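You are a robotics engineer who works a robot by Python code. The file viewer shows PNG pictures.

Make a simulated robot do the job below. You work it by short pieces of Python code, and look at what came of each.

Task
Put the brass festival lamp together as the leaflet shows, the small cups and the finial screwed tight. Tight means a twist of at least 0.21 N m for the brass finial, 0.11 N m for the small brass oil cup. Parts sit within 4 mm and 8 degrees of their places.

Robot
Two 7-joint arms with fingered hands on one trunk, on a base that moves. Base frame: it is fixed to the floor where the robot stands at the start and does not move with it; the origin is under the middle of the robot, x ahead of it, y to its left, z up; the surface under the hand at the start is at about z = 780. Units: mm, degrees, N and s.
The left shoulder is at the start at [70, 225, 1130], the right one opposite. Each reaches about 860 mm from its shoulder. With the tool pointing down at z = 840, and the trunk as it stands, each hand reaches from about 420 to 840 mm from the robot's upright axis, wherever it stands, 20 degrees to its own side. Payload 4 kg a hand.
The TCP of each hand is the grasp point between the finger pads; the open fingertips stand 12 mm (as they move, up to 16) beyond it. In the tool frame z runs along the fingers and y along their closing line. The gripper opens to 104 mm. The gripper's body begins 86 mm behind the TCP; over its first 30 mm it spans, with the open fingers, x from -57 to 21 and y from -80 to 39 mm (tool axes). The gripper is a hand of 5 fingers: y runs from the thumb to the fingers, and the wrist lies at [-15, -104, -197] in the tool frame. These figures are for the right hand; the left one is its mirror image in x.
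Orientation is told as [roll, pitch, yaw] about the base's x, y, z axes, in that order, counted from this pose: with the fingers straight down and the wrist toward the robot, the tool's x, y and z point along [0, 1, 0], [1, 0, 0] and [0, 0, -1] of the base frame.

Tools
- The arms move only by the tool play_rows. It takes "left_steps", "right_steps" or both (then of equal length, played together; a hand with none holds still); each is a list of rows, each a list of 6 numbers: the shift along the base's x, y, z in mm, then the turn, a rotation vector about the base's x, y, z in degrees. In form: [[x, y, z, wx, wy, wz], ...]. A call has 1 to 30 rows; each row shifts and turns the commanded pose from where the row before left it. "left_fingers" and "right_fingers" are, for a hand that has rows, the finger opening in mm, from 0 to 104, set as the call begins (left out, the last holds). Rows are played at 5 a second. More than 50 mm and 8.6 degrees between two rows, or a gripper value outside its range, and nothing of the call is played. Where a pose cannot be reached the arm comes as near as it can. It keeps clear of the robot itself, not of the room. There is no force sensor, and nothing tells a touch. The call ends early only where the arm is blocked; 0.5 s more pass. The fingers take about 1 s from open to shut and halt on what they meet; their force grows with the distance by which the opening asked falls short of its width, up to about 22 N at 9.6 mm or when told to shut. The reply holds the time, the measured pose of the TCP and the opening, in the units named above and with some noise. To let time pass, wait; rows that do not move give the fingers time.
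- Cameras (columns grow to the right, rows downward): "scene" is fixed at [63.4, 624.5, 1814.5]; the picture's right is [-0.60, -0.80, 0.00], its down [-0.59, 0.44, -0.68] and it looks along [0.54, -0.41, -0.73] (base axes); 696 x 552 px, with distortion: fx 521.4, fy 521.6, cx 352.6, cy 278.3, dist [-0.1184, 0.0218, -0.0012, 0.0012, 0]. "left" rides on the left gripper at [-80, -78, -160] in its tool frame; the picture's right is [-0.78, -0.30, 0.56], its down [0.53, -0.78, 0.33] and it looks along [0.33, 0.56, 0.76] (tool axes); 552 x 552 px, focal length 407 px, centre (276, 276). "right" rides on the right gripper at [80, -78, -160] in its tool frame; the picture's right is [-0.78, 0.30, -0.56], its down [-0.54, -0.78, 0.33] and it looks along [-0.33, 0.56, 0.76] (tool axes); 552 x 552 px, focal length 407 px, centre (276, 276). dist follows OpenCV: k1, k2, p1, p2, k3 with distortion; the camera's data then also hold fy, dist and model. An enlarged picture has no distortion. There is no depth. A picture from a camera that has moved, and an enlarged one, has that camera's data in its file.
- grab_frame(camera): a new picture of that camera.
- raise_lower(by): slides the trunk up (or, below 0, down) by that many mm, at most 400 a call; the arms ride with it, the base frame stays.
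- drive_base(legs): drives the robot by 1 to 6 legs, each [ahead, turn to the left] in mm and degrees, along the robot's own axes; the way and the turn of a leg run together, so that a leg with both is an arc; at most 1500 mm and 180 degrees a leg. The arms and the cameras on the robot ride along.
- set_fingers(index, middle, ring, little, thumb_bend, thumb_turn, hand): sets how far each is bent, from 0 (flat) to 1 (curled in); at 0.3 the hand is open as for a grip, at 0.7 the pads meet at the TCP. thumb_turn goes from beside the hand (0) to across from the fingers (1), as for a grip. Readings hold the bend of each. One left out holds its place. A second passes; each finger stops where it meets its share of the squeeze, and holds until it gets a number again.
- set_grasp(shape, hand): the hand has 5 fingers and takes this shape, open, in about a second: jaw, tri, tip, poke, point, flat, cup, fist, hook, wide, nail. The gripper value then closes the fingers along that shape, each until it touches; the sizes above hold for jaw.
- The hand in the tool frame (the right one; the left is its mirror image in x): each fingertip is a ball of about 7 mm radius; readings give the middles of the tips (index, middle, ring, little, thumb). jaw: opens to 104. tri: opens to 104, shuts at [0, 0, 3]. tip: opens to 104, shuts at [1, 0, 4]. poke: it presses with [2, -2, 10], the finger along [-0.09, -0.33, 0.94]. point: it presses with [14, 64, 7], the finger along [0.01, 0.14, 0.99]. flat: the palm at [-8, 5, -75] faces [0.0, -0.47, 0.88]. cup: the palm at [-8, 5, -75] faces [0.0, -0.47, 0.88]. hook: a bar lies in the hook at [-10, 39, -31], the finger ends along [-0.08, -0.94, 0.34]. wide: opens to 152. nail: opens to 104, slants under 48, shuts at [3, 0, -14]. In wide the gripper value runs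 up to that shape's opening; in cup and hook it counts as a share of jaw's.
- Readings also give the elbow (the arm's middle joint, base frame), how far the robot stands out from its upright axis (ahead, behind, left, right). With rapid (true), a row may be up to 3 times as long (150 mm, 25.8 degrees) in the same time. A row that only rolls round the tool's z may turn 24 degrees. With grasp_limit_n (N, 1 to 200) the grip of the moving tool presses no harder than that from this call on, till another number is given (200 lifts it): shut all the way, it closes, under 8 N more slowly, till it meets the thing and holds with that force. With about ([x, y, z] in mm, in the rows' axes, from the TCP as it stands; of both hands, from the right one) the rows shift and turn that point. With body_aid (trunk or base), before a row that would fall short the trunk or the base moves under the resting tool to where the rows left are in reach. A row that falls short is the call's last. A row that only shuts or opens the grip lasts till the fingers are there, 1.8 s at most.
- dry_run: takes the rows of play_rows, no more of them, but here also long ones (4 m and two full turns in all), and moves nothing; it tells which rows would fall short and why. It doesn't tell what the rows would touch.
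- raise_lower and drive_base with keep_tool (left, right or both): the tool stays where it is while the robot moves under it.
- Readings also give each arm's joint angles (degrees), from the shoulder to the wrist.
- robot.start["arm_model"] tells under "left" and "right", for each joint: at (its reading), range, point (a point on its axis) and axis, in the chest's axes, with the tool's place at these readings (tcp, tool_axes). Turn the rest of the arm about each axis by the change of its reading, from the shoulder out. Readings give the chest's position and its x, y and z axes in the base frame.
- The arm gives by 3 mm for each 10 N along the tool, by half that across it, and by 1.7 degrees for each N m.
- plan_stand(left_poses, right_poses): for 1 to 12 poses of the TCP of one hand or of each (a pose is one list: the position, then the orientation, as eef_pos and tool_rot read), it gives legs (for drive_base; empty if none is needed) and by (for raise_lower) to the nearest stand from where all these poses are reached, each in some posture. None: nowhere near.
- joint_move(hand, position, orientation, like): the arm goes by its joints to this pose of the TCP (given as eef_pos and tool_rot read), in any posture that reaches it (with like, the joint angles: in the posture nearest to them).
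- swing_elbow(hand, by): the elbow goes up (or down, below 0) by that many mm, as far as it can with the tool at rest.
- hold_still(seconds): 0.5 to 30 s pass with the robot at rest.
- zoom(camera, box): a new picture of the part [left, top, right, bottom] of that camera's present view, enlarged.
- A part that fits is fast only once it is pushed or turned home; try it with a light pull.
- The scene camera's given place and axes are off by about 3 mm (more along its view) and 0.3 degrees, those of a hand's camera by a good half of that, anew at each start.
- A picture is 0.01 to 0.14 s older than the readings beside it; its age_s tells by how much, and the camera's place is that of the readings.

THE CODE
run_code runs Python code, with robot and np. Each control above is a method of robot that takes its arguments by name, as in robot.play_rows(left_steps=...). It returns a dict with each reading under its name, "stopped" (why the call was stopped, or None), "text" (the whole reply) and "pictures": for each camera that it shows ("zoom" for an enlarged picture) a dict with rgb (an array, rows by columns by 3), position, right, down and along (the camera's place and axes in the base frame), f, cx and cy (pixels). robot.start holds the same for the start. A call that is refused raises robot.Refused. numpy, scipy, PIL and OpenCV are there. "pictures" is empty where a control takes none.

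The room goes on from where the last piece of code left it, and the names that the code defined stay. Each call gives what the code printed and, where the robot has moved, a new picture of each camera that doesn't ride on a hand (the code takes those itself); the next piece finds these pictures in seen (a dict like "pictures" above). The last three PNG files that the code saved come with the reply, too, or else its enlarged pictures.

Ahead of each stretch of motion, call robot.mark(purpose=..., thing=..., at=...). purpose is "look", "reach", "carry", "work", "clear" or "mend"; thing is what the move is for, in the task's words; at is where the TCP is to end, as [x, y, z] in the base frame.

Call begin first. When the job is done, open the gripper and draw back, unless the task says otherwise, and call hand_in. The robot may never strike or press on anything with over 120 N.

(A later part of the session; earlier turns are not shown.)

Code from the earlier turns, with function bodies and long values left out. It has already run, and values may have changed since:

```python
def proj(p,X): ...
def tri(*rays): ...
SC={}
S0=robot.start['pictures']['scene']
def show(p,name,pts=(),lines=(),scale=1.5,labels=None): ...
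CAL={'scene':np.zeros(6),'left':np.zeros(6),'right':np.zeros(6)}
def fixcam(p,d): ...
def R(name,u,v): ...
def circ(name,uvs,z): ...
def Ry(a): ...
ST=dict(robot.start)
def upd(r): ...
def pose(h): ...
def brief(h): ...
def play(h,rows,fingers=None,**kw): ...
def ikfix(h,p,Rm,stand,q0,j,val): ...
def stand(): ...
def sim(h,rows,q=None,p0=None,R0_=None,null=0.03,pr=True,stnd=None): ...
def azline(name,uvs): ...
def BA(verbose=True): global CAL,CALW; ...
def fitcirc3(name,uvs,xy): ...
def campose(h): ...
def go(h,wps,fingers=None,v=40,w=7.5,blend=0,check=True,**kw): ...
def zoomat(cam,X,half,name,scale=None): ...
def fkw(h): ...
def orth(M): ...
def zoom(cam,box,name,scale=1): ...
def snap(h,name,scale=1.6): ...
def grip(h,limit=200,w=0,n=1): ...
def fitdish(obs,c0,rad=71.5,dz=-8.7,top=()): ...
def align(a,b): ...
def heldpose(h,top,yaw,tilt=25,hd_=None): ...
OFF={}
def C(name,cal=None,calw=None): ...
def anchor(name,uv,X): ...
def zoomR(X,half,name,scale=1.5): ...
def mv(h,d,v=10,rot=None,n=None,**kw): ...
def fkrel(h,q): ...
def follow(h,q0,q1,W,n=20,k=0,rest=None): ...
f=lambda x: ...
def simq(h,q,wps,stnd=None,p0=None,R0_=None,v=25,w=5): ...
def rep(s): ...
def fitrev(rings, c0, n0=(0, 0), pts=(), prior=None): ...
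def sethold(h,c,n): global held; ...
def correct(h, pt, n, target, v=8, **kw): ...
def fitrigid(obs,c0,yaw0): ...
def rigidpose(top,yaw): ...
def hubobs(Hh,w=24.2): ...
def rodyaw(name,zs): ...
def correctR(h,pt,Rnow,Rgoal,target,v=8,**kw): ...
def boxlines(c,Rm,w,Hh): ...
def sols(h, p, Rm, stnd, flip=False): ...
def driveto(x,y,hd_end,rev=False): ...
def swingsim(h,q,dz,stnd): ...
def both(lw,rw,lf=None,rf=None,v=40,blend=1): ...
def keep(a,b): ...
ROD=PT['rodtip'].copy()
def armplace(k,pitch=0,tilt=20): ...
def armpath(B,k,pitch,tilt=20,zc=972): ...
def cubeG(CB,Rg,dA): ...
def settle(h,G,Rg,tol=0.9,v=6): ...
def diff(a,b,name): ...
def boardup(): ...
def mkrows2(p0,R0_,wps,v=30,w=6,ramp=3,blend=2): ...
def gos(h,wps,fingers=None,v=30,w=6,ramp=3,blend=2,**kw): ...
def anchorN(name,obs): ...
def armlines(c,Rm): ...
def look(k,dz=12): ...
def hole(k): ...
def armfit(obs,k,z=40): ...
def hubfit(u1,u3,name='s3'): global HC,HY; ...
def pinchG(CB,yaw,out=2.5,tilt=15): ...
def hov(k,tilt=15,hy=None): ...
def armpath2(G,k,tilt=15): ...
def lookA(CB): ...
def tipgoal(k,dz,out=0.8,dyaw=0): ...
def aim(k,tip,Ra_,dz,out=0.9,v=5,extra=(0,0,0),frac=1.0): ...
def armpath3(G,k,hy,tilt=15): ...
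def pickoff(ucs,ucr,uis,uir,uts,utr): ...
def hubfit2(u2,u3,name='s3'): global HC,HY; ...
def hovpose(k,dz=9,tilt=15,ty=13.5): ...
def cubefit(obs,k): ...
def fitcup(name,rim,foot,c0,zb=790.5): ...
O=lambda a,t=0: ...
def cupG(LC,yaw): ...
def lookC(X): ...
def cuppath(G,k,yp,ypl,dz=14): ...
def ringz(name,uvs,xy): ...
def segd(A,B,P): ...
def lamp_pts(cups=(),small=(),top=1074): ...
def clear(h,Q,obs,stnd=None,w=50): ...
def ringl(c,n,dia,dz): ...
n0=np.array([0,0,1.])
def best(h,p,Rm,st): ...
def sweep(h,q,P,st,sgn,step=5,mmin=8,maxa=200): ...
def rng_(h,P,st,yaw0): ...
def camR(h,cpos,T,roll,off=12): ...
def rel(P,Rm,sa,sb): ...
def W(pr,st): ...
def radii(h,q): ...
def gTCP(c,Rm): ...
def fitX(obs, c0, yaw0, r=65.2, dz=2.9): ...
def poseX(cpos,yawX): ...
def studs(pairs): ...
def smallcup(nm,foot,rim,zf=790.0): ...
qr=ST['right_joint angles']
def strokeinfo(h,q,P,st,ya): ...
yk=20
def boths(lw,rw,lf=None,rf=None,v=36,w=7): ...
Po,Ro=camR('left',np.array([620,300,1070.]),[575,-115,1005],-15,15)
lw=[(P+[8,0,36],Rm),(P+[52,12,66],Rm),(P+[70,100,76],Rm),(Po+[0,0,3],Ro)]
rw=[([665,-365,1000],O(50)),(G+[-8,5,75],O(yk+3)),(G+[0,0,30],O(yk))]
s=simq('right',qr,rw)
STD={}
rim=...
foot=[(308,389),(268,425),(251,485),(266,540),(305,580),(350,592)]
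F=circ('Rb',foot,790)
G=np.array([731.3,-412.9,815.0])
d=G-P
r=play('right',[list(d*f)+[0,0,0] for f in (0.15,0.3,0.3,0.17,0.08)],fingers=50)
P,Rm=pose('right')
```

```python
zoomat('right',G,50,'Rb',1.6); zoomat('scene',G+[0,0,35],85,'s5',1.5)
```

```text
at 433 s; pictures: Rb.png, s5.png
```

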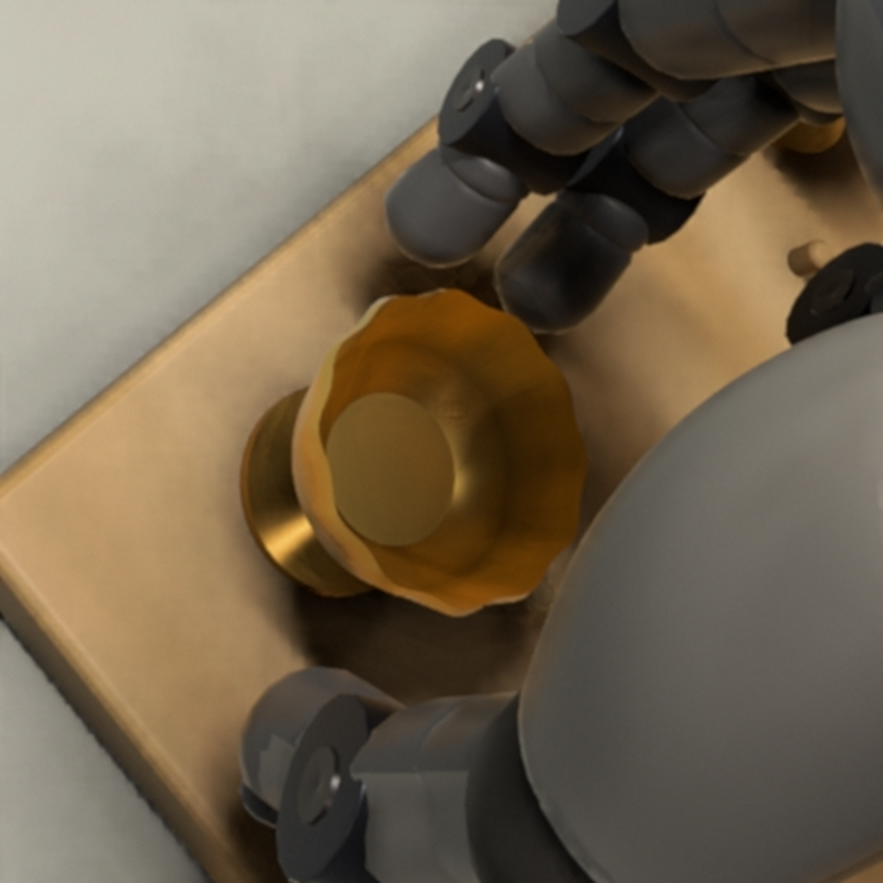

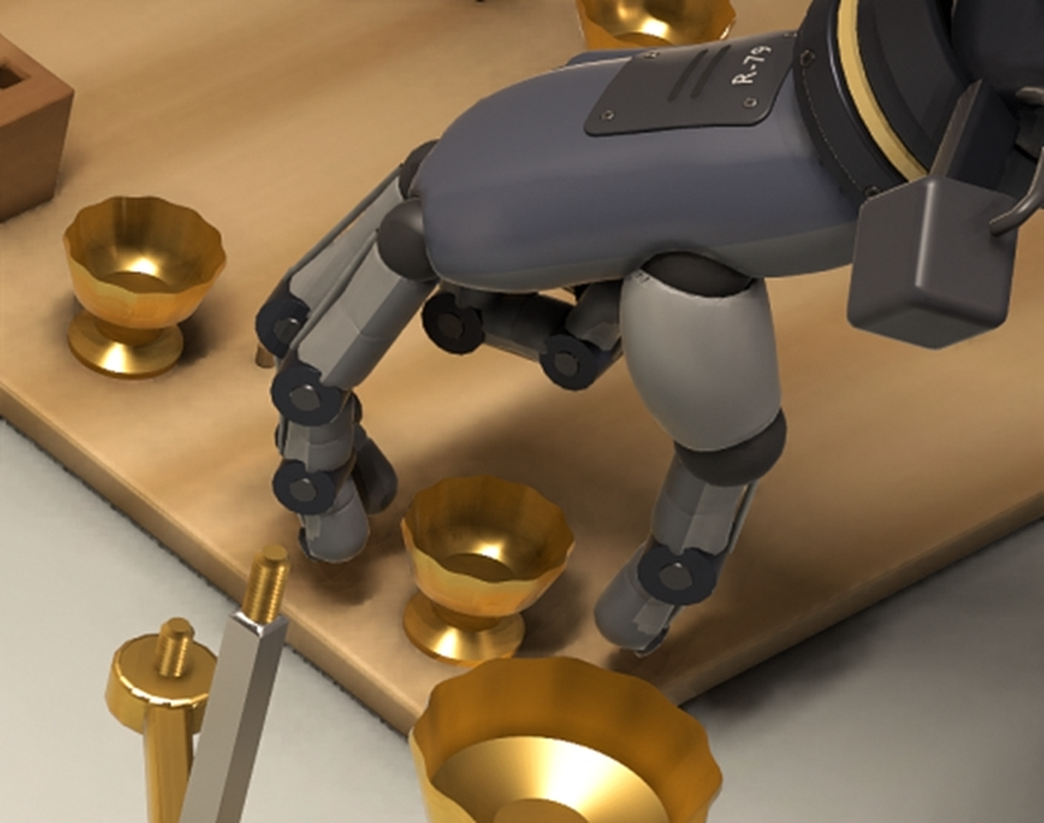

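```python
P,Rm=pose('right')
SCR=[(37.4,0),(18.2,-13.3),(25.8,-27.3)]
c,n=fitrev([('Rb',[(322,355),(382,300),(450,289),(516,317),(567,378),(588,458),(525,598),(458,615),(380,590)],37.4,0),('Rb',[(386,393),(437,416),(455,470),(440,525),(395,545)],18.2,-13.3),('Rb',[(302,390),(260,425),(240,485),(255,540),(296,582),(342,597)],25.8,-27.3)],[730,-413,817])
print(Rm.T@(c-P), circ('Rb',[(386,393),(437,416),(455,470),(440,525),(395,545)],804))
SB=smallcup('s5',[(67,338),(80,363),(122,378),(160,372),(183,350)],[(64,240),(80,208),(115,197),(155,199),(200,218),(227,259),(212,283),(175,296),(125,291),(85,270)])
```

```text
top [ 728.7  -413.44  817.65] axis [-0.01  0.01  1.  ] lean 1.0 res [-0.1  0.4  0.2 -0.1 -0.3 -0.2  0.2  0.3 -0.2  0.1 -0.2  0.3  0.1  0.1 -0.1  0.2 -0.2 -0.1  0.1 -0.2]
[-0.48  0.57 -3.75] (array([ 729.21, -413.68,  804.  ]), np.float64(18.1), array([-0.1,  0.3, -0.2,  0. ,  0.1]))
foot [ 843.65 -425.12  790.  ] 26.2 rim [ 843.44 -425.21  817.75] 36.0
at 433 s; pictures: none, as the robot has not moved
```

```python
grip('right',9)
zoomat('scene',G+[0,0,35],85,'s5',1.5); zoomat('right',G,50,'Rb',1.6); zoomat('left',G+[0,0,35],85,'Lb',1.7)
```

```text
right t 434.5 [728.3, -413.0, 813.6] [-0.1, 0.1, 19.9] w 27.3 q [93.4, 54.9, -107.9, 91.3, 80.2, -39.2, 18.7] el [369.4, -604.1, 1090.7]
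[[9.1, 19.4, 3.8], [-9.6, 19.8, 3.1], [-24.8, -7.2, -56.3], [-36.2, -7.9, -62.9], [-0.2, -21.1, 3.0]] [0.6, 0.6, 0.96, 0.97, 0.59, 1.0]
at 434 s; pictures: scene, s5.png, Rb.png, Lb.png
```

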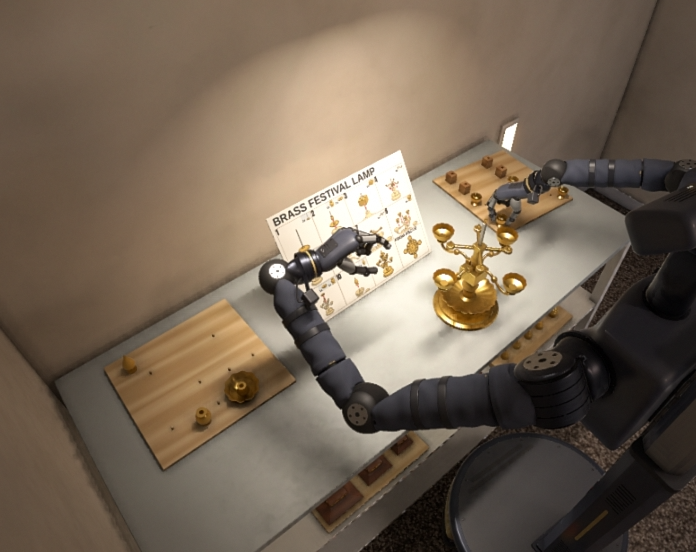

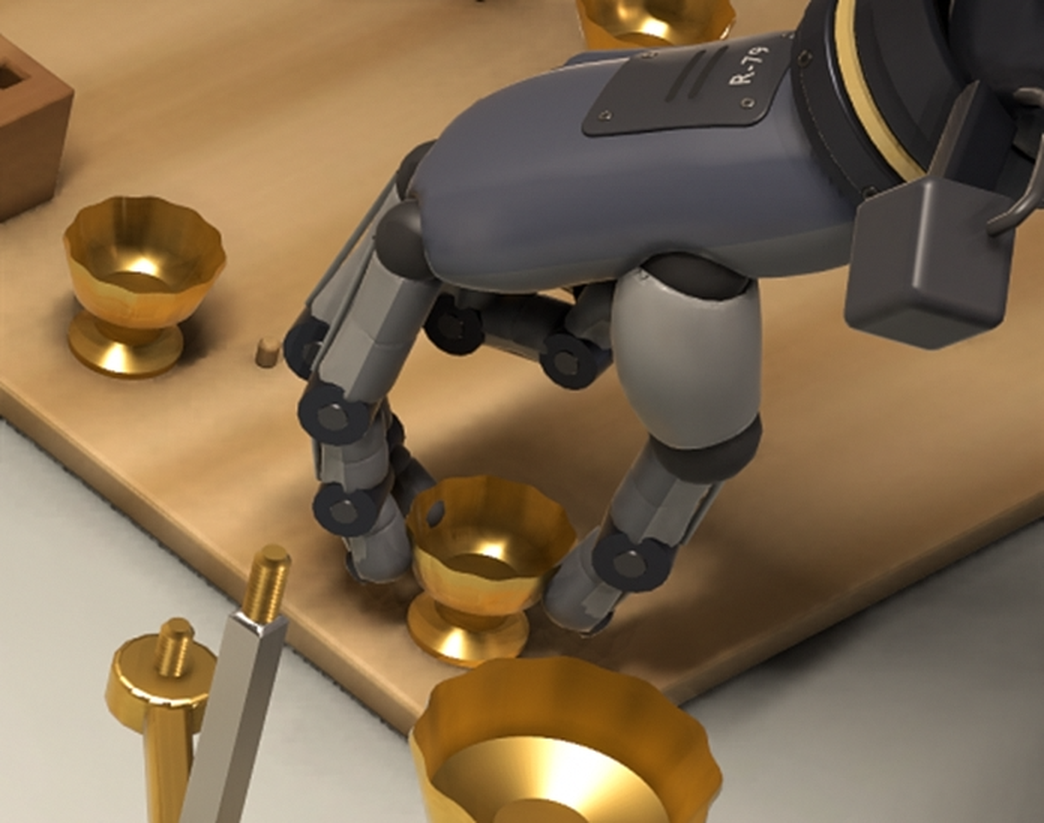

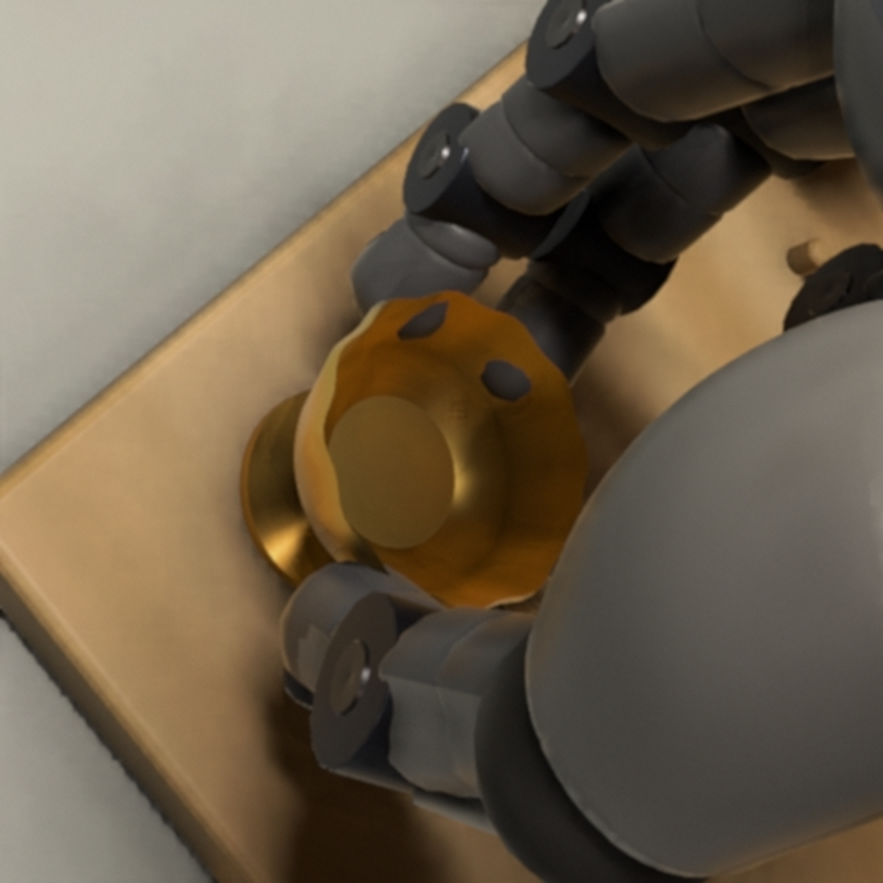

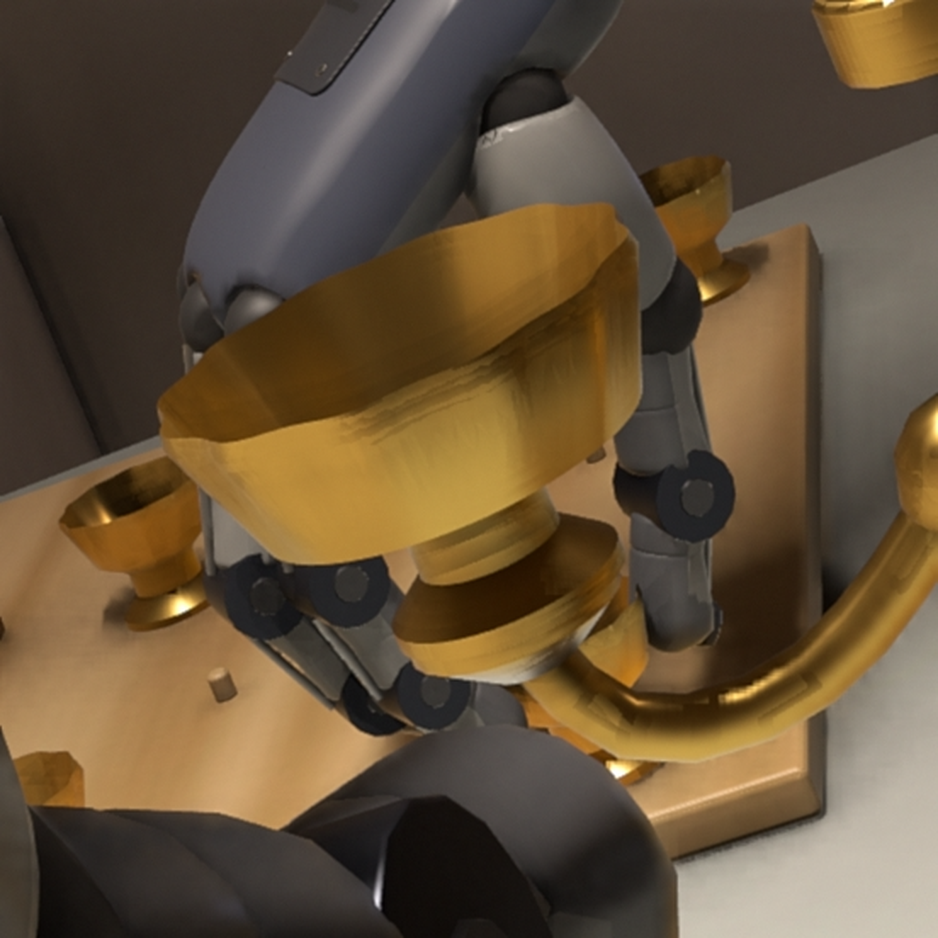

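```python
P,Rm=pose('right'); OFF['s5']=np.array([-1.3,0,0]); anchorN('Lb',[((698,497),tri(R('s5',630,563),R('Rb',350,675))[0])])
T=lambda X:(Rm.T@(X-P)).round(1)
for nm,a,b in (('idxPIP',(335,416),(350,581)),('midPIP',(311,349),(265,598)),('thIP',(630,563),(698,497))):
    X_,e=tri(R('s5',*a),R('Lb',*b)); print(nm,T(X_),e)
print('idxPIP s+R',T(tri(R('s5',335,416),R('Rb',565,22))[0]))
def onplane(nm,uv,x):
    o,d=R(nm,*uv); ex=Rm[:,0]; t=(x-(o-P)@ex)/(d@ex); return T(o+d*t)
k=np.linalg.norm(P-C('s5')['position'])/C('s5')['f']/1.5; print('mm/px',k, 'joint r',34*k,'ball r',56*k,'meta r',74*k)
print('closed thumb ball',onplane('s5',(705,437),-1),'meta',onplane('s5',(688,355),-1))
print('open idx',onplane('s5',(305,396),17),'mid',onplane('s5',(283,327),-3),'thIP',onplane('s5',(677,574),8),'ball',onplane('s5',(731,440),-1),'meta',onplane('s5',(702,355),-1))
```

```text
Lb off [ 1.6 -1.1  3.7] spread 0.0
idxPIP [ 19.1  33.9 -34.8] [0.38, 0.38]
midPIP [ -0.2  46.9 -33.1] [0.46, 0.46]
thIP [  8.2 -32.5 -16.4] [0.06, 0.06]
idxPIP s+R [ 19.4  33.6 -34.9]
mm/px 0.22716417616266726 joint r 7.723581989530687 ball r 12.721193865109367 meta r 16.810149036037377
closed thumb ball [ -1.  -38.3 -47.2] meta [ -1.  -30.2 -65.6]
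open idx [ 17.   41.5 -35. ] mid [ -3.   55.  -34.2] thIP [  8.  -42.5 -17.8] ball [ -1.  -43.6 -48.8] meta [ -1.  -32.9 -66.8]
at 434 s; pictures: none, as the robot has not moved
```

```python
STUD={k:np.r_[ROD[:2]+65.7*np.array([np.cos(np.radians(46.3+90*k)),np.sin(np.radians(46.3+90*k))]),1001.7] for k in range(4)}
for k in range(4): print(STUD[k],STD[k]); STUD[k][:2]=0.5*(STUD[k][:2]+STD[k][:2])
yh=120; E=STUD[3]+[0,0,7+28.7-3.7]
w=[(P+[0,0,50],Rm),([700,-330,1005],O(42)),(E+[28,-55,28],O(yh-30)),(E+[4,-8,12],O(yh-3)),(E,O(yh))]
s=simq('right',ST['right_joint angles'],w); print(rep(s),clear('right',s['Q'],lamp_pts(cups=[0,1,2,3]),w=27),strokeinfo('right',s['q'],E,stand(),yh)[:2])
robot.mark(purpose='carry',thing='small brass oil cup',at=[float(x) for x in E])
gos('right',w,v=32,w=7)
def look3(X,half=45,r=True):
    for n_ in('s5','Lb','Rb'): OFF.pop(n_,None)
    zoomat('scene',X,half,'s5',1.3); zoomat('left',X,half,'Lb',1.6)
    if r: zoomat('right',X,half,'Rb',1.5)
look3(STUD[3]+[0,0,15])
print(ST["right joints allow a turn about the tool's z of"])
```

```text
[ 620.86  -67.69 1001.7 ] [ 620.55  -67.66 1001.85]
[ 527.97  -69.8  1001.7 ] [ 527.71  -69.83 1001.7 ]
[ 530.08 -162.69 1001.7 ] [ 529.36 -162.66 1001.46]
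[ 622.97 -160.58 1001.7 ] [ 621.97 -159.9  1001.74]
q [101.  23. -82.  75. 132. -90. -65.] margins [ 61.  46.  39.  49.  32.  25. 107.] err 0 minJ6 39 el_end [ 482. -461. 1150.] ymax -461 zmin 1100 {'index2': (-5, 25), 'index': (-4, 25), 'mid': (14, 25), 'rest': (31, 25), 'palm1': (46, 25)} (145, -85)
right t 439.2 [624.8, -162.8, 1035.0] [-0.1, 0.0, 119.8] w 25.9 q [101.2, 22.8, -81.9, 75.1, 131.3, -89.9, -65.5] el [480.7, -463.8, 1150.9]
[260.0, -70.0]
at 439 s; pictures: scene, s5.png, Lb.png, Rb.png
```

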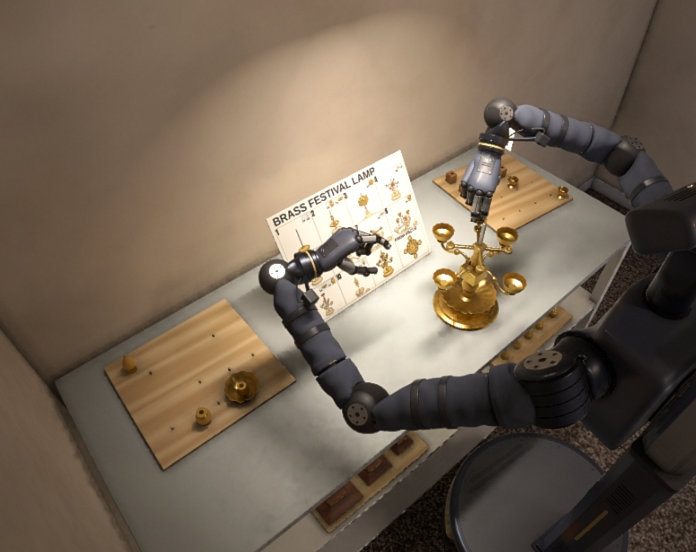

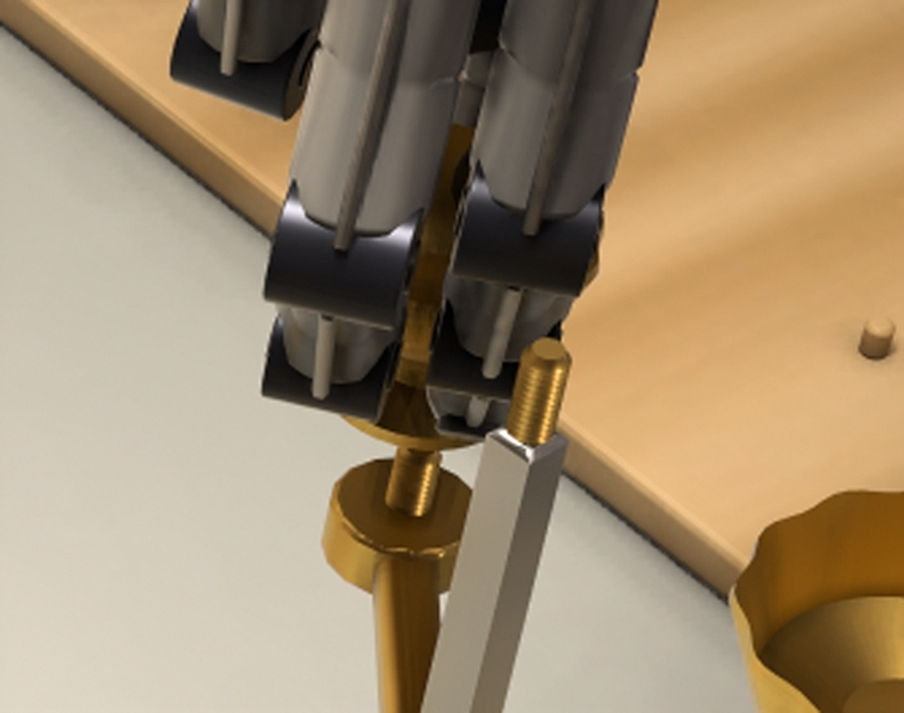

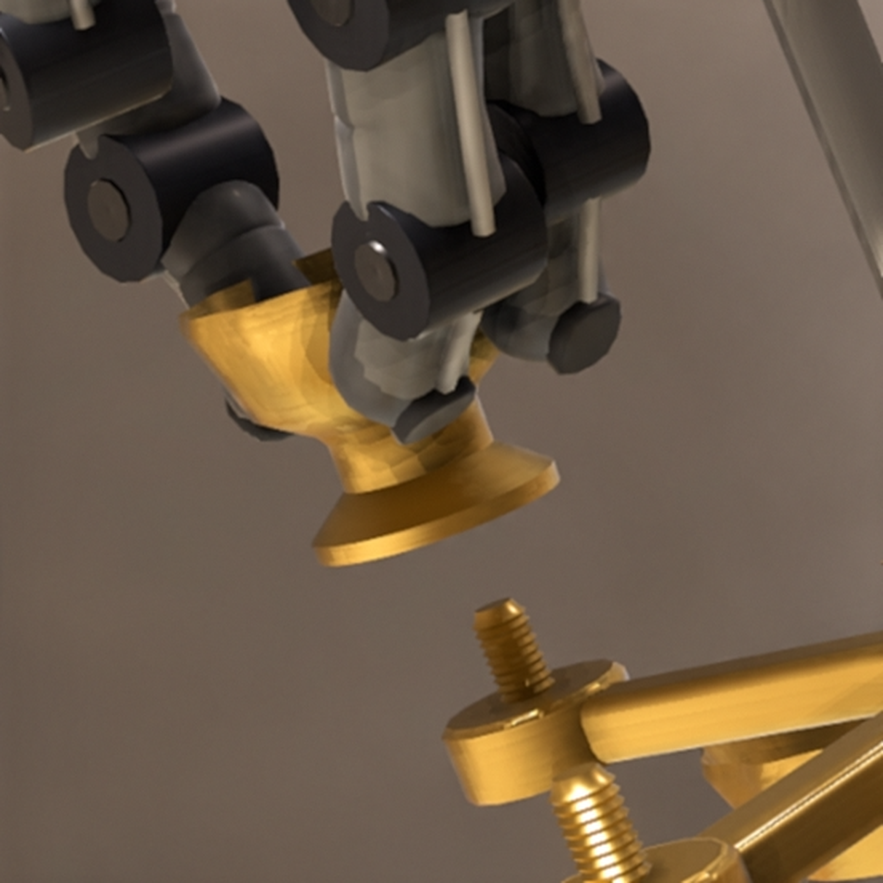

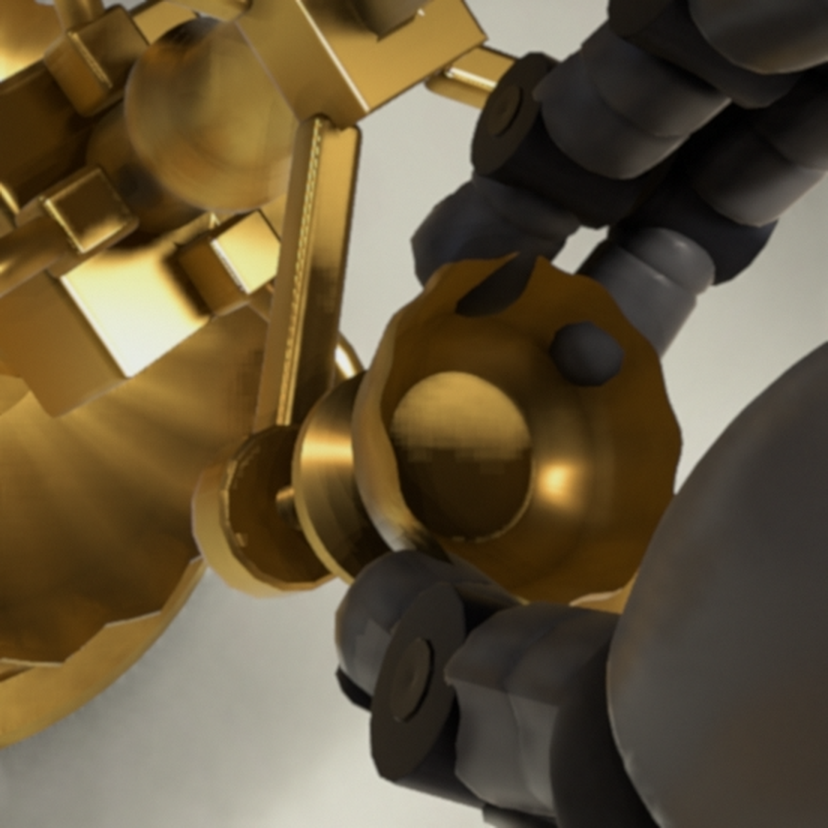

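```python
k=3; Dk=STUD[k]-[0,0,9.7]
anchorN('Lb',[((496,605),STUD[k]),((536,697),Dk)]); anchorN('s5',[((402,507),Dk),((546,350),ROD)])
Dr=circ('Rb',[(275,427),(238,452),(219,505),(235,555),(275,585),(320,587)],992); print(Dr); OFF['Rb']=Dk-Dr[0]
c,n=fitrev([('s5',[(343,420),(380,440),(425,449),(475,444)],25.8,-28.7),('Rb',[(360,373),(318,403),(294,465),(305,530),(345,578)],25.8,-27.3),
 ('Rb',[(460,372),(515,398),(535,455),(518,518),(468,541),(398,405)],18.2,-13.3),('Rb',[(395,318),(445,263),(535,255),(600,285),(660,355),(682,450),(625,585)],37.4,0)],STUD[k]+[0,0,36],pts=[('Lb',(439,522),-28.7)])
b=c-28.7*n; print('foot',b,b-STUD[k]); P,Rm=pose('right'); print('tool',Rm.T@(c-P))
show(C('Lb'),'Lbo',pts=[b,STUD[k]],lines=[ringl(c,n,37.4,0),ringl(c,n,25.8,-28.7),ringl(Dk,n0,20,0)],scale=1.6)
```

```text
Lb off [ 0.6 -0.9  5.1] spread 0.3
s5 off [-0.3 -0.7  0.5] spread 0.3
(array([ 624.57, -164.16,  992.  ]), np.float64(19.3), array([ 0. , -0.1,  0.1,  0. , -0.2,  0.1]))
top [ 623.18 -158.92 1040.96] axis [-0.04  0.02  1.  ] lean 2.5 res [ 0.2  0.3  0.3 -0.  -0.1 -0.  -0.   0.   0.4  0.  -0.4  0.2  0.4  0.3 -0.1  0.6  0.2  0.4  0.2 -0.1  0.3  0.8  0.4 -0.4]
foot [ 624.37 -159.39 1012.29] [ 1.9   0.86 10.59]
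tool [-0.54  4.17 -5.96]
at 439 s; pictures: Lbo.png
```

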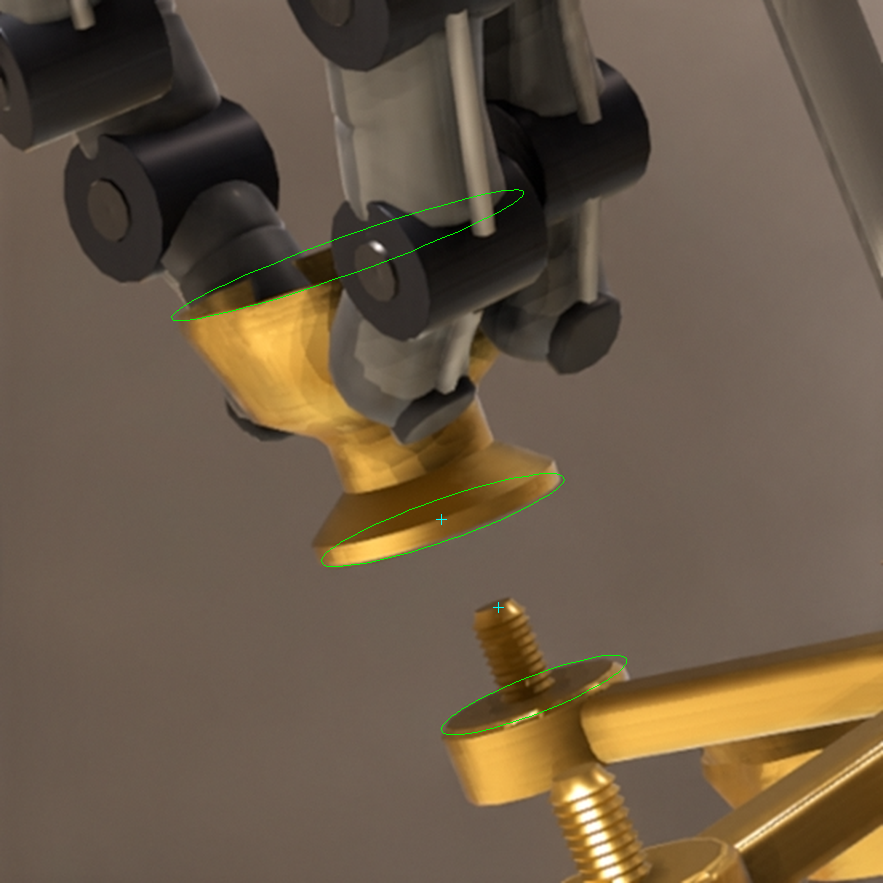

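```python
robot.mark(purpose='carry',thing='small brass oil cup',at=[622.5,-163.5,1022.])
nn=np.array([-0.04,0.015,1]); nn/=np.linalg.norm(nn)
correct('right',b+[0.2,0,0],nn,STUD[k]+[0,0,2.5],v=4)
look3(STUD[3]+[0,0,10],40)
```

```text
right t 440.4 [623.2, -162.1, 1024.8] [1.4, -1.9, 119.9] w 24.4 q [99.6, 22.9, -81.6, 74.4, 132.3, -90.3, -65.6] el [486.8, -460.8, 1139.9]
at 440 s; pictures: scene, s5.png, Lb.png, Rb.png
```

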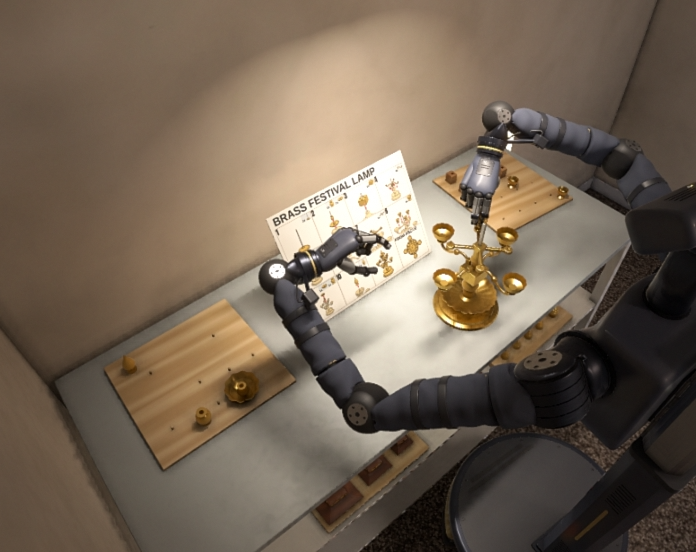

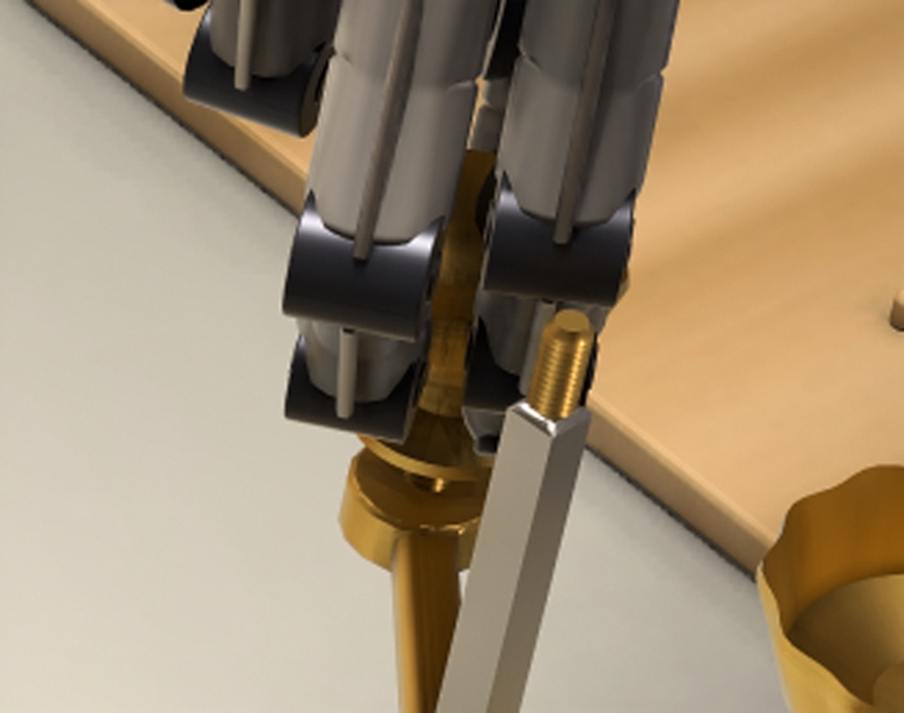

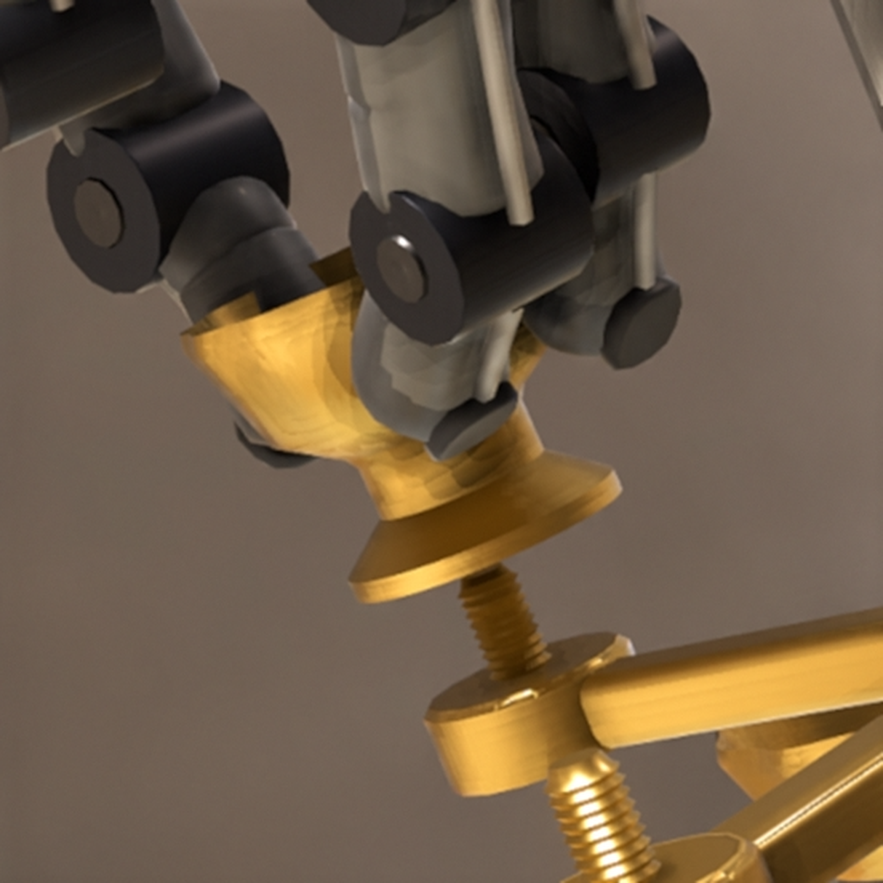

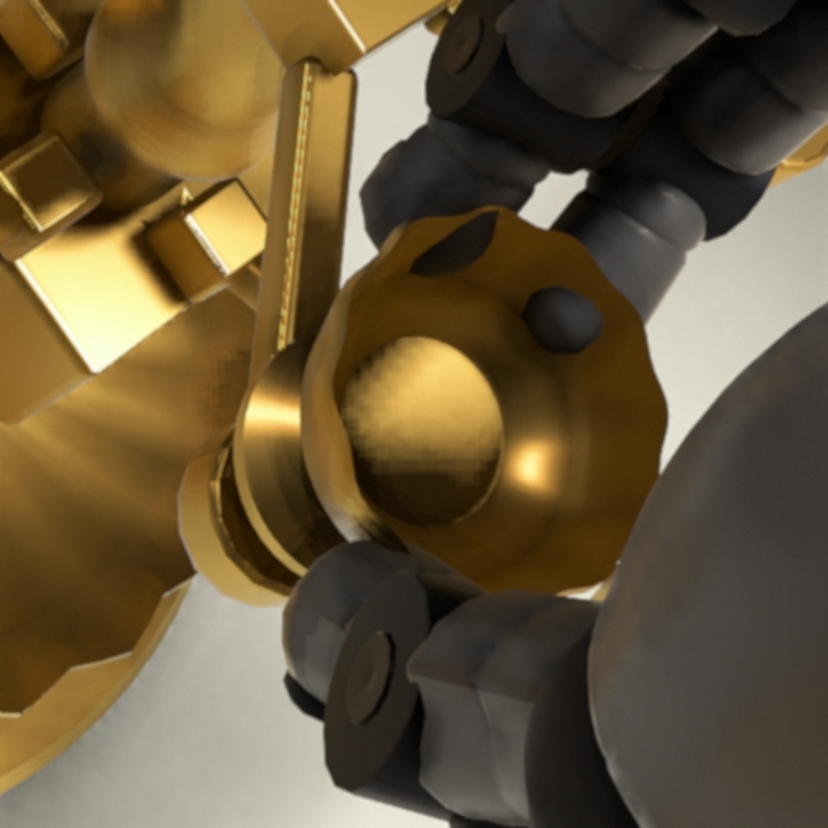

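```python
anchorN('Lb',[((483,577),STUD[k]),((528,680),Dk)]); anchorN('s5',[((425,482),Dk),((571,322),ROD)])
Dr=circ('Rb',[(232,430),(213,470),(213,520),(238,564),(273,588),(295,594)],992); print(Dr); OFF['Rb']=Dk-Dr[0]
c,n=fitrev([('s5',[(358,438),(385,462),(440,479),(485,480)],25.8,-28.7),('Rb',[(306,340),(260,378),(234,440),(240,500),(268,548),(303,578)],25.8,-27.3),
 ('Rb',[(420,336),(478,362),(504,430),(485,497),(432,526),(350,385)],18.2,-13.3),('Rb',[(345,280),(402,220),(500,206),(575,235),(640,315),(667,420),(610,575)],37.4,0)],STUD[k]+[0,0,31],pts=[('Lb',(489.5,545),-28.7)])
b=c-28.7*n; print('foot',b,b-STUD[k])
```

```text
Lb off [ 0.1 -1.   5.6] spread 0.2
s5 off [ 0.  -0.4  0.4] spread 0.2
(array([ 624.55, -163.64,  992.  ]), np.float64(19.3), array([ 0. , -0.1,  0.1, -0. , -0.1,  0.1]))
top [ 621.76 -160.44 1032.63] axis [ 0.02 -0.    1.  ] lean 1.3 res [-0.2 -0.3 -0.  -0.   0.5  0.6  0.2 -0.   0.2  0.2  0.1 -0.2  0.3  0.6  0.4  0.3  0.3  0.4  0.6  0.2  0.3  0.6  0.9  0.1  0.8]
foot [ 621.08 -160.41 1003.94] [-1.39 -0.17  2.24]
at 440 s; pictures: none, as the robot has not moved
```

```python
r=play('right',[[1.1,0.1,-0.8,0,0,0],[0.2,0,-1.7,0,0,0],[0,0,-1.5,0,0,0],[0,0,-1.2,0,0,0]]); brief('right')
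look3(STUD[3]+[0,0,10],40)
```

```text
right t 441.5 [624.7, -162.5, 1019.4] [1.4, -1.9, 119.9] w 24.4 q [99.1, 22.9, -81.7, 74.5, 131.9, -90.0, -65.9] el [485.4, -464.8, 1139.5]
at 442 s; pictures: scene, s5.png, Lb.png, Rb.png
```

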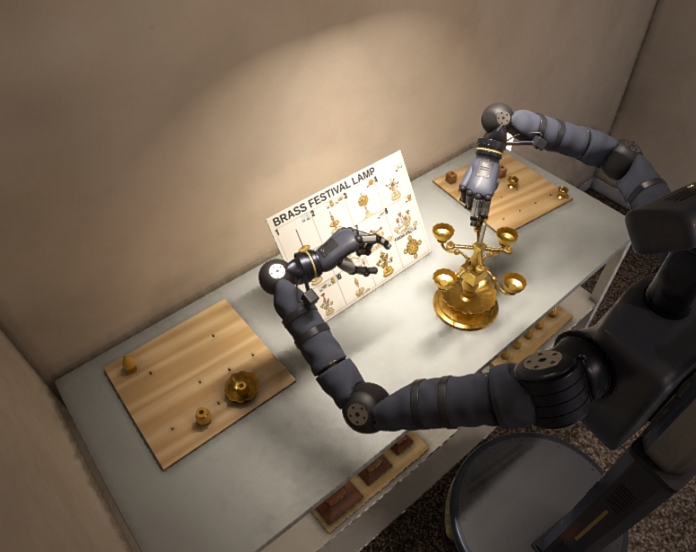

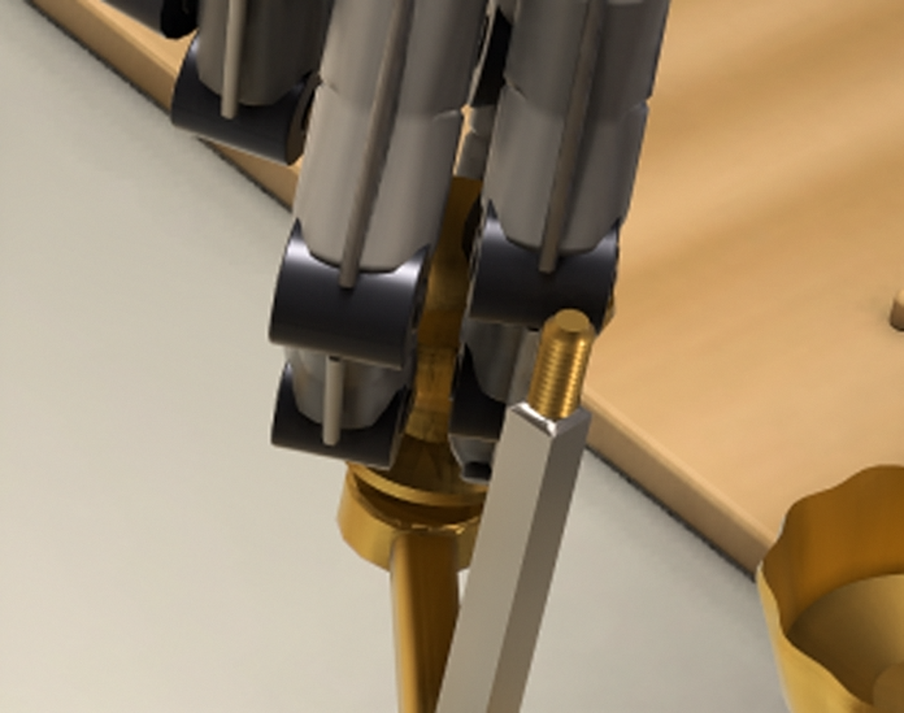

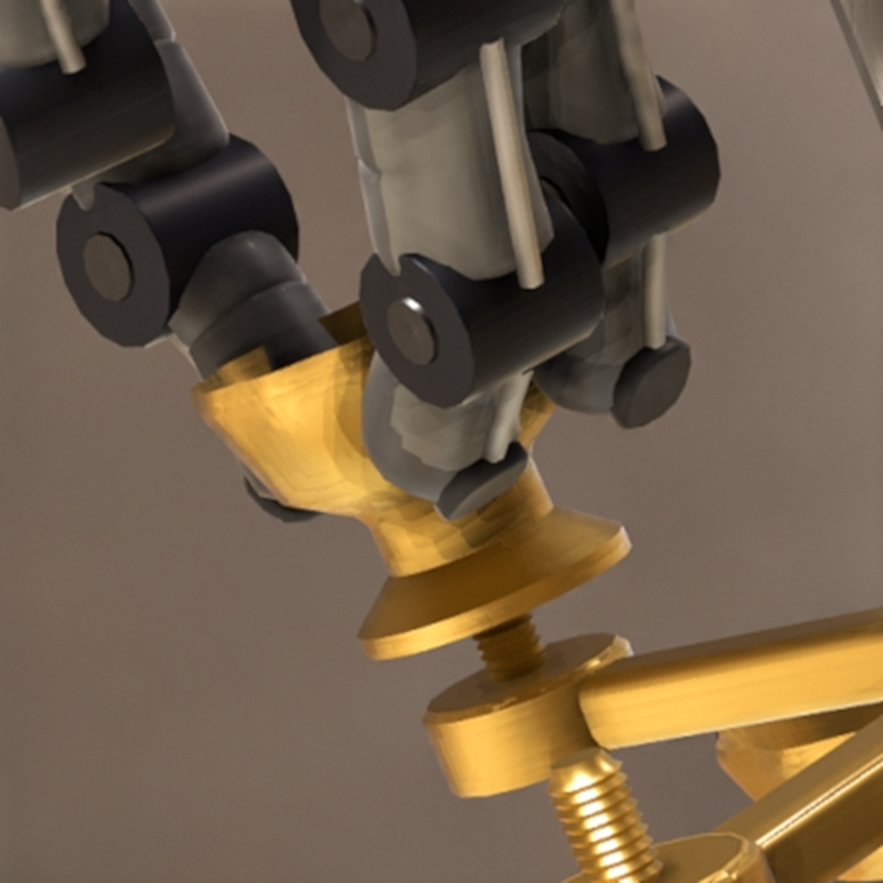

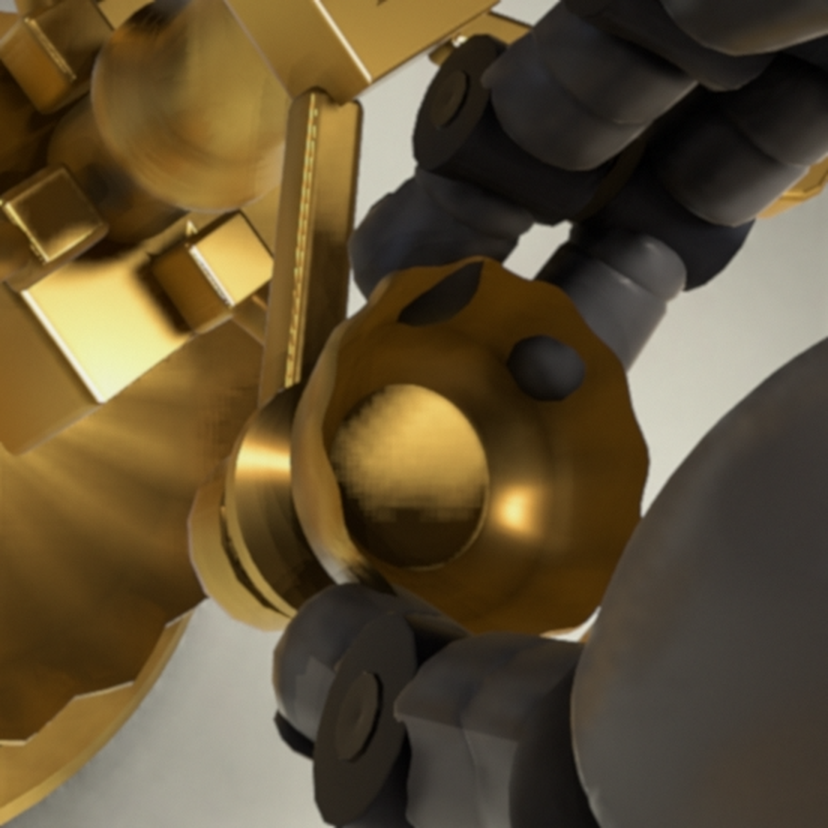

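```python
r=play('right',[[0,0,-1.5,0,0,0],[0,0,-1.3,0,0,0]]); brief('right')
zoomat('left',STUD[3]+[0,0,10],40,'Lb',1.6)
```

```text
right t 442.8 [623.9, -162.9, 1015.5] [1.4, -1.9, 119.9] w 25.6 q [98.7, 23.1, -81.7, 74.9, 131.6, -89.7, -65.9] el [483.8, -461.9, 1138.0]
at 443 s; pictures: scene, Lb.png
```

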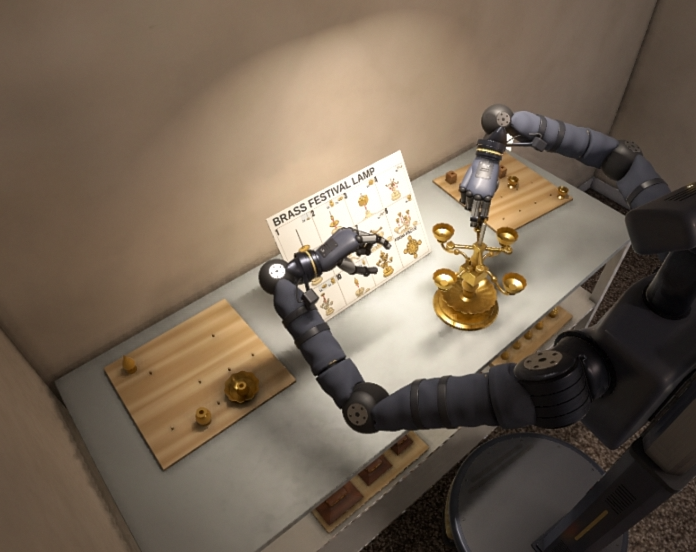

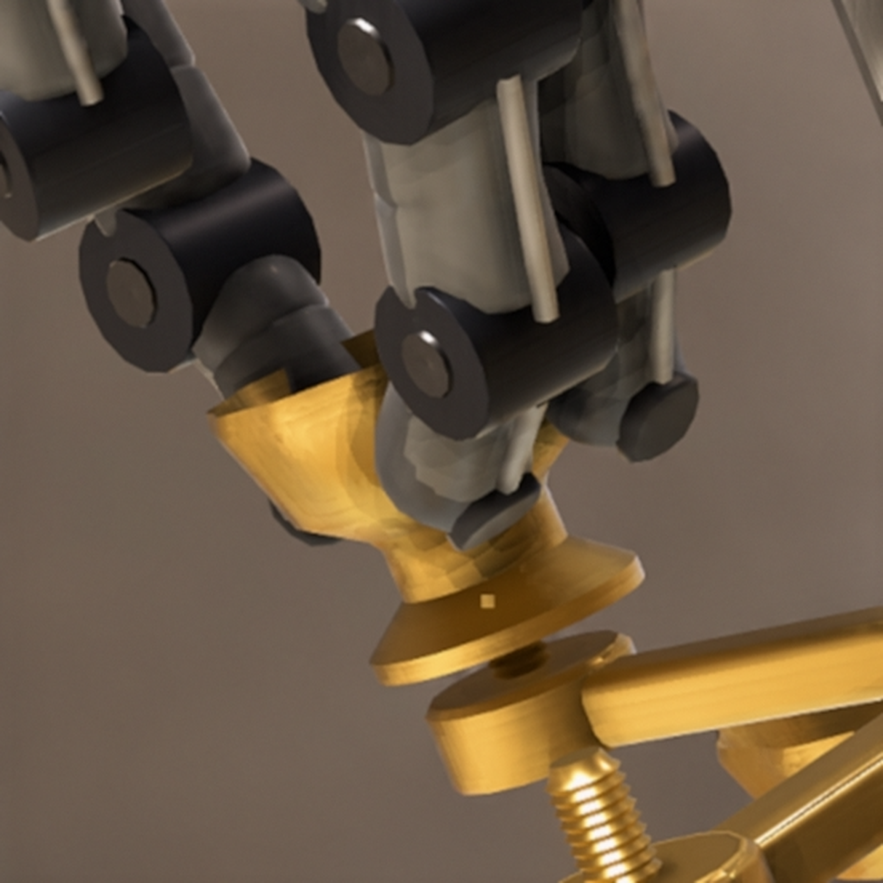

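```python
r=play('right',[[0,0,-1.4,0,0,0]]); brief('right')
zoomat('left',STUD[3]+[0,0,10],40,'Lb',1.6)
```

```text
right t 443.3 [623.9, -161.8, 1016.3] [1.4, -1.8, 119.9] w 25.6 q [98.6, 23.1, -81.8, 75.0, 131.5, -89.6, -65.9] el [483.8, -461.9, 1138.0]
at 443 s; pictures: scene, Lb.png
```

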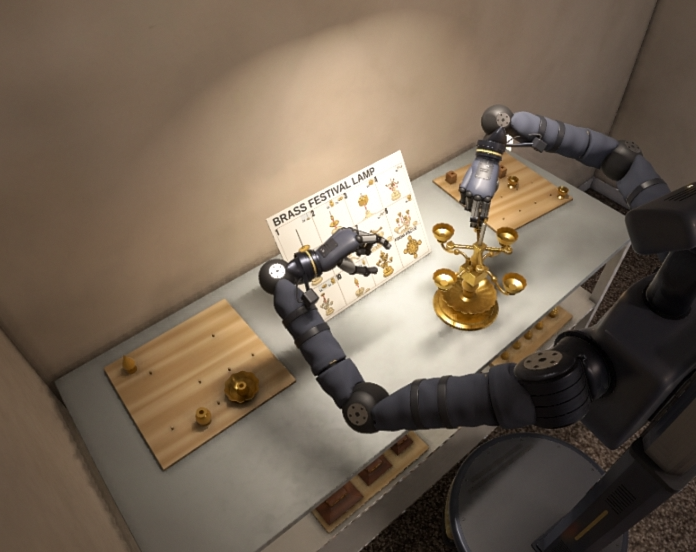

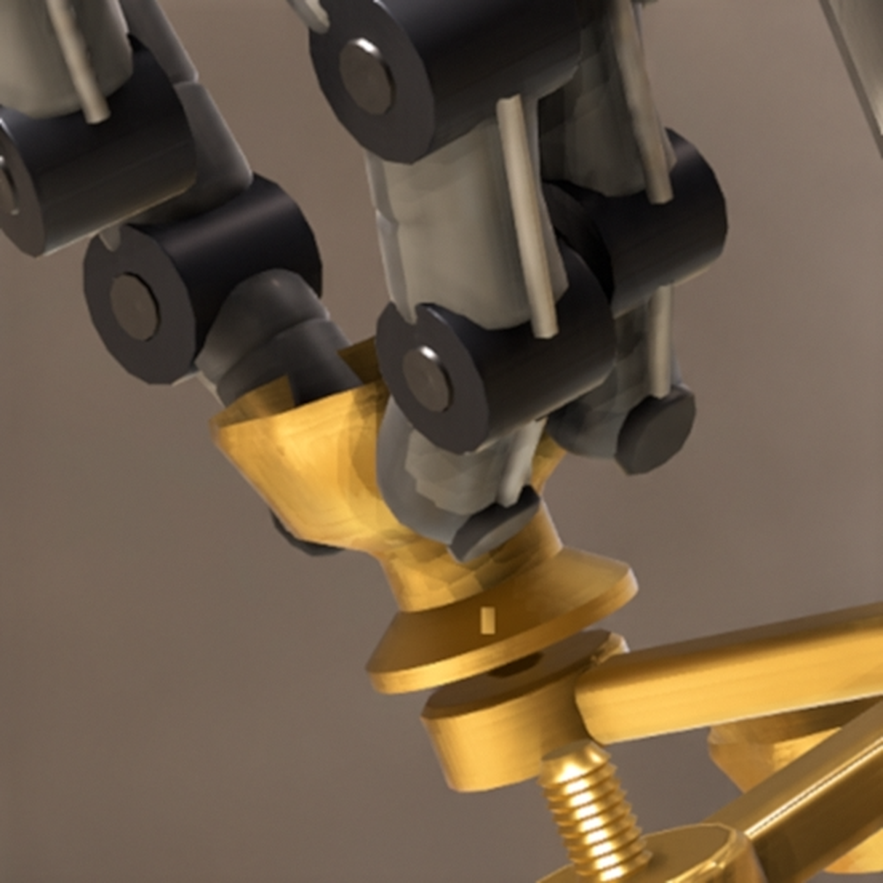

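```python
def boxat(cam,X,half):
    p=fixcam(S0,CAL['scene']) if cam=='scene' else fixcam(campose(cam),CAL[cam]); u,v=proj(p,X); h=half*p['f']/((np.array(X)-p['position'])@p['along'])
    return [int(round(u-h)),int(round(v-h)),int(round(u+h)),int(round(v+h))]
BX=boxat('left',STUD[3]+[0,0,5],42); print(BX)
zoom('left',BX,'La',1.5); SC['La']=1.5
r=play('right',[[0,0,-1.6,0,0,0]]); brief('right')
zoom('left',BX,'Lb',1.5)
```

```text
[306, 252, 381, 327]
right t 443.6 [623.9, -161.8, 1016.2] [1.4, -1.8, 119.9] w 25.4 q [98.6, 23.1, -81.8, 75.0, 131.5, -89.6, -65.9] el [483.8, -461.9, 1138.0]
at 444 s; pictures: scene, La.png, Lb.png
```

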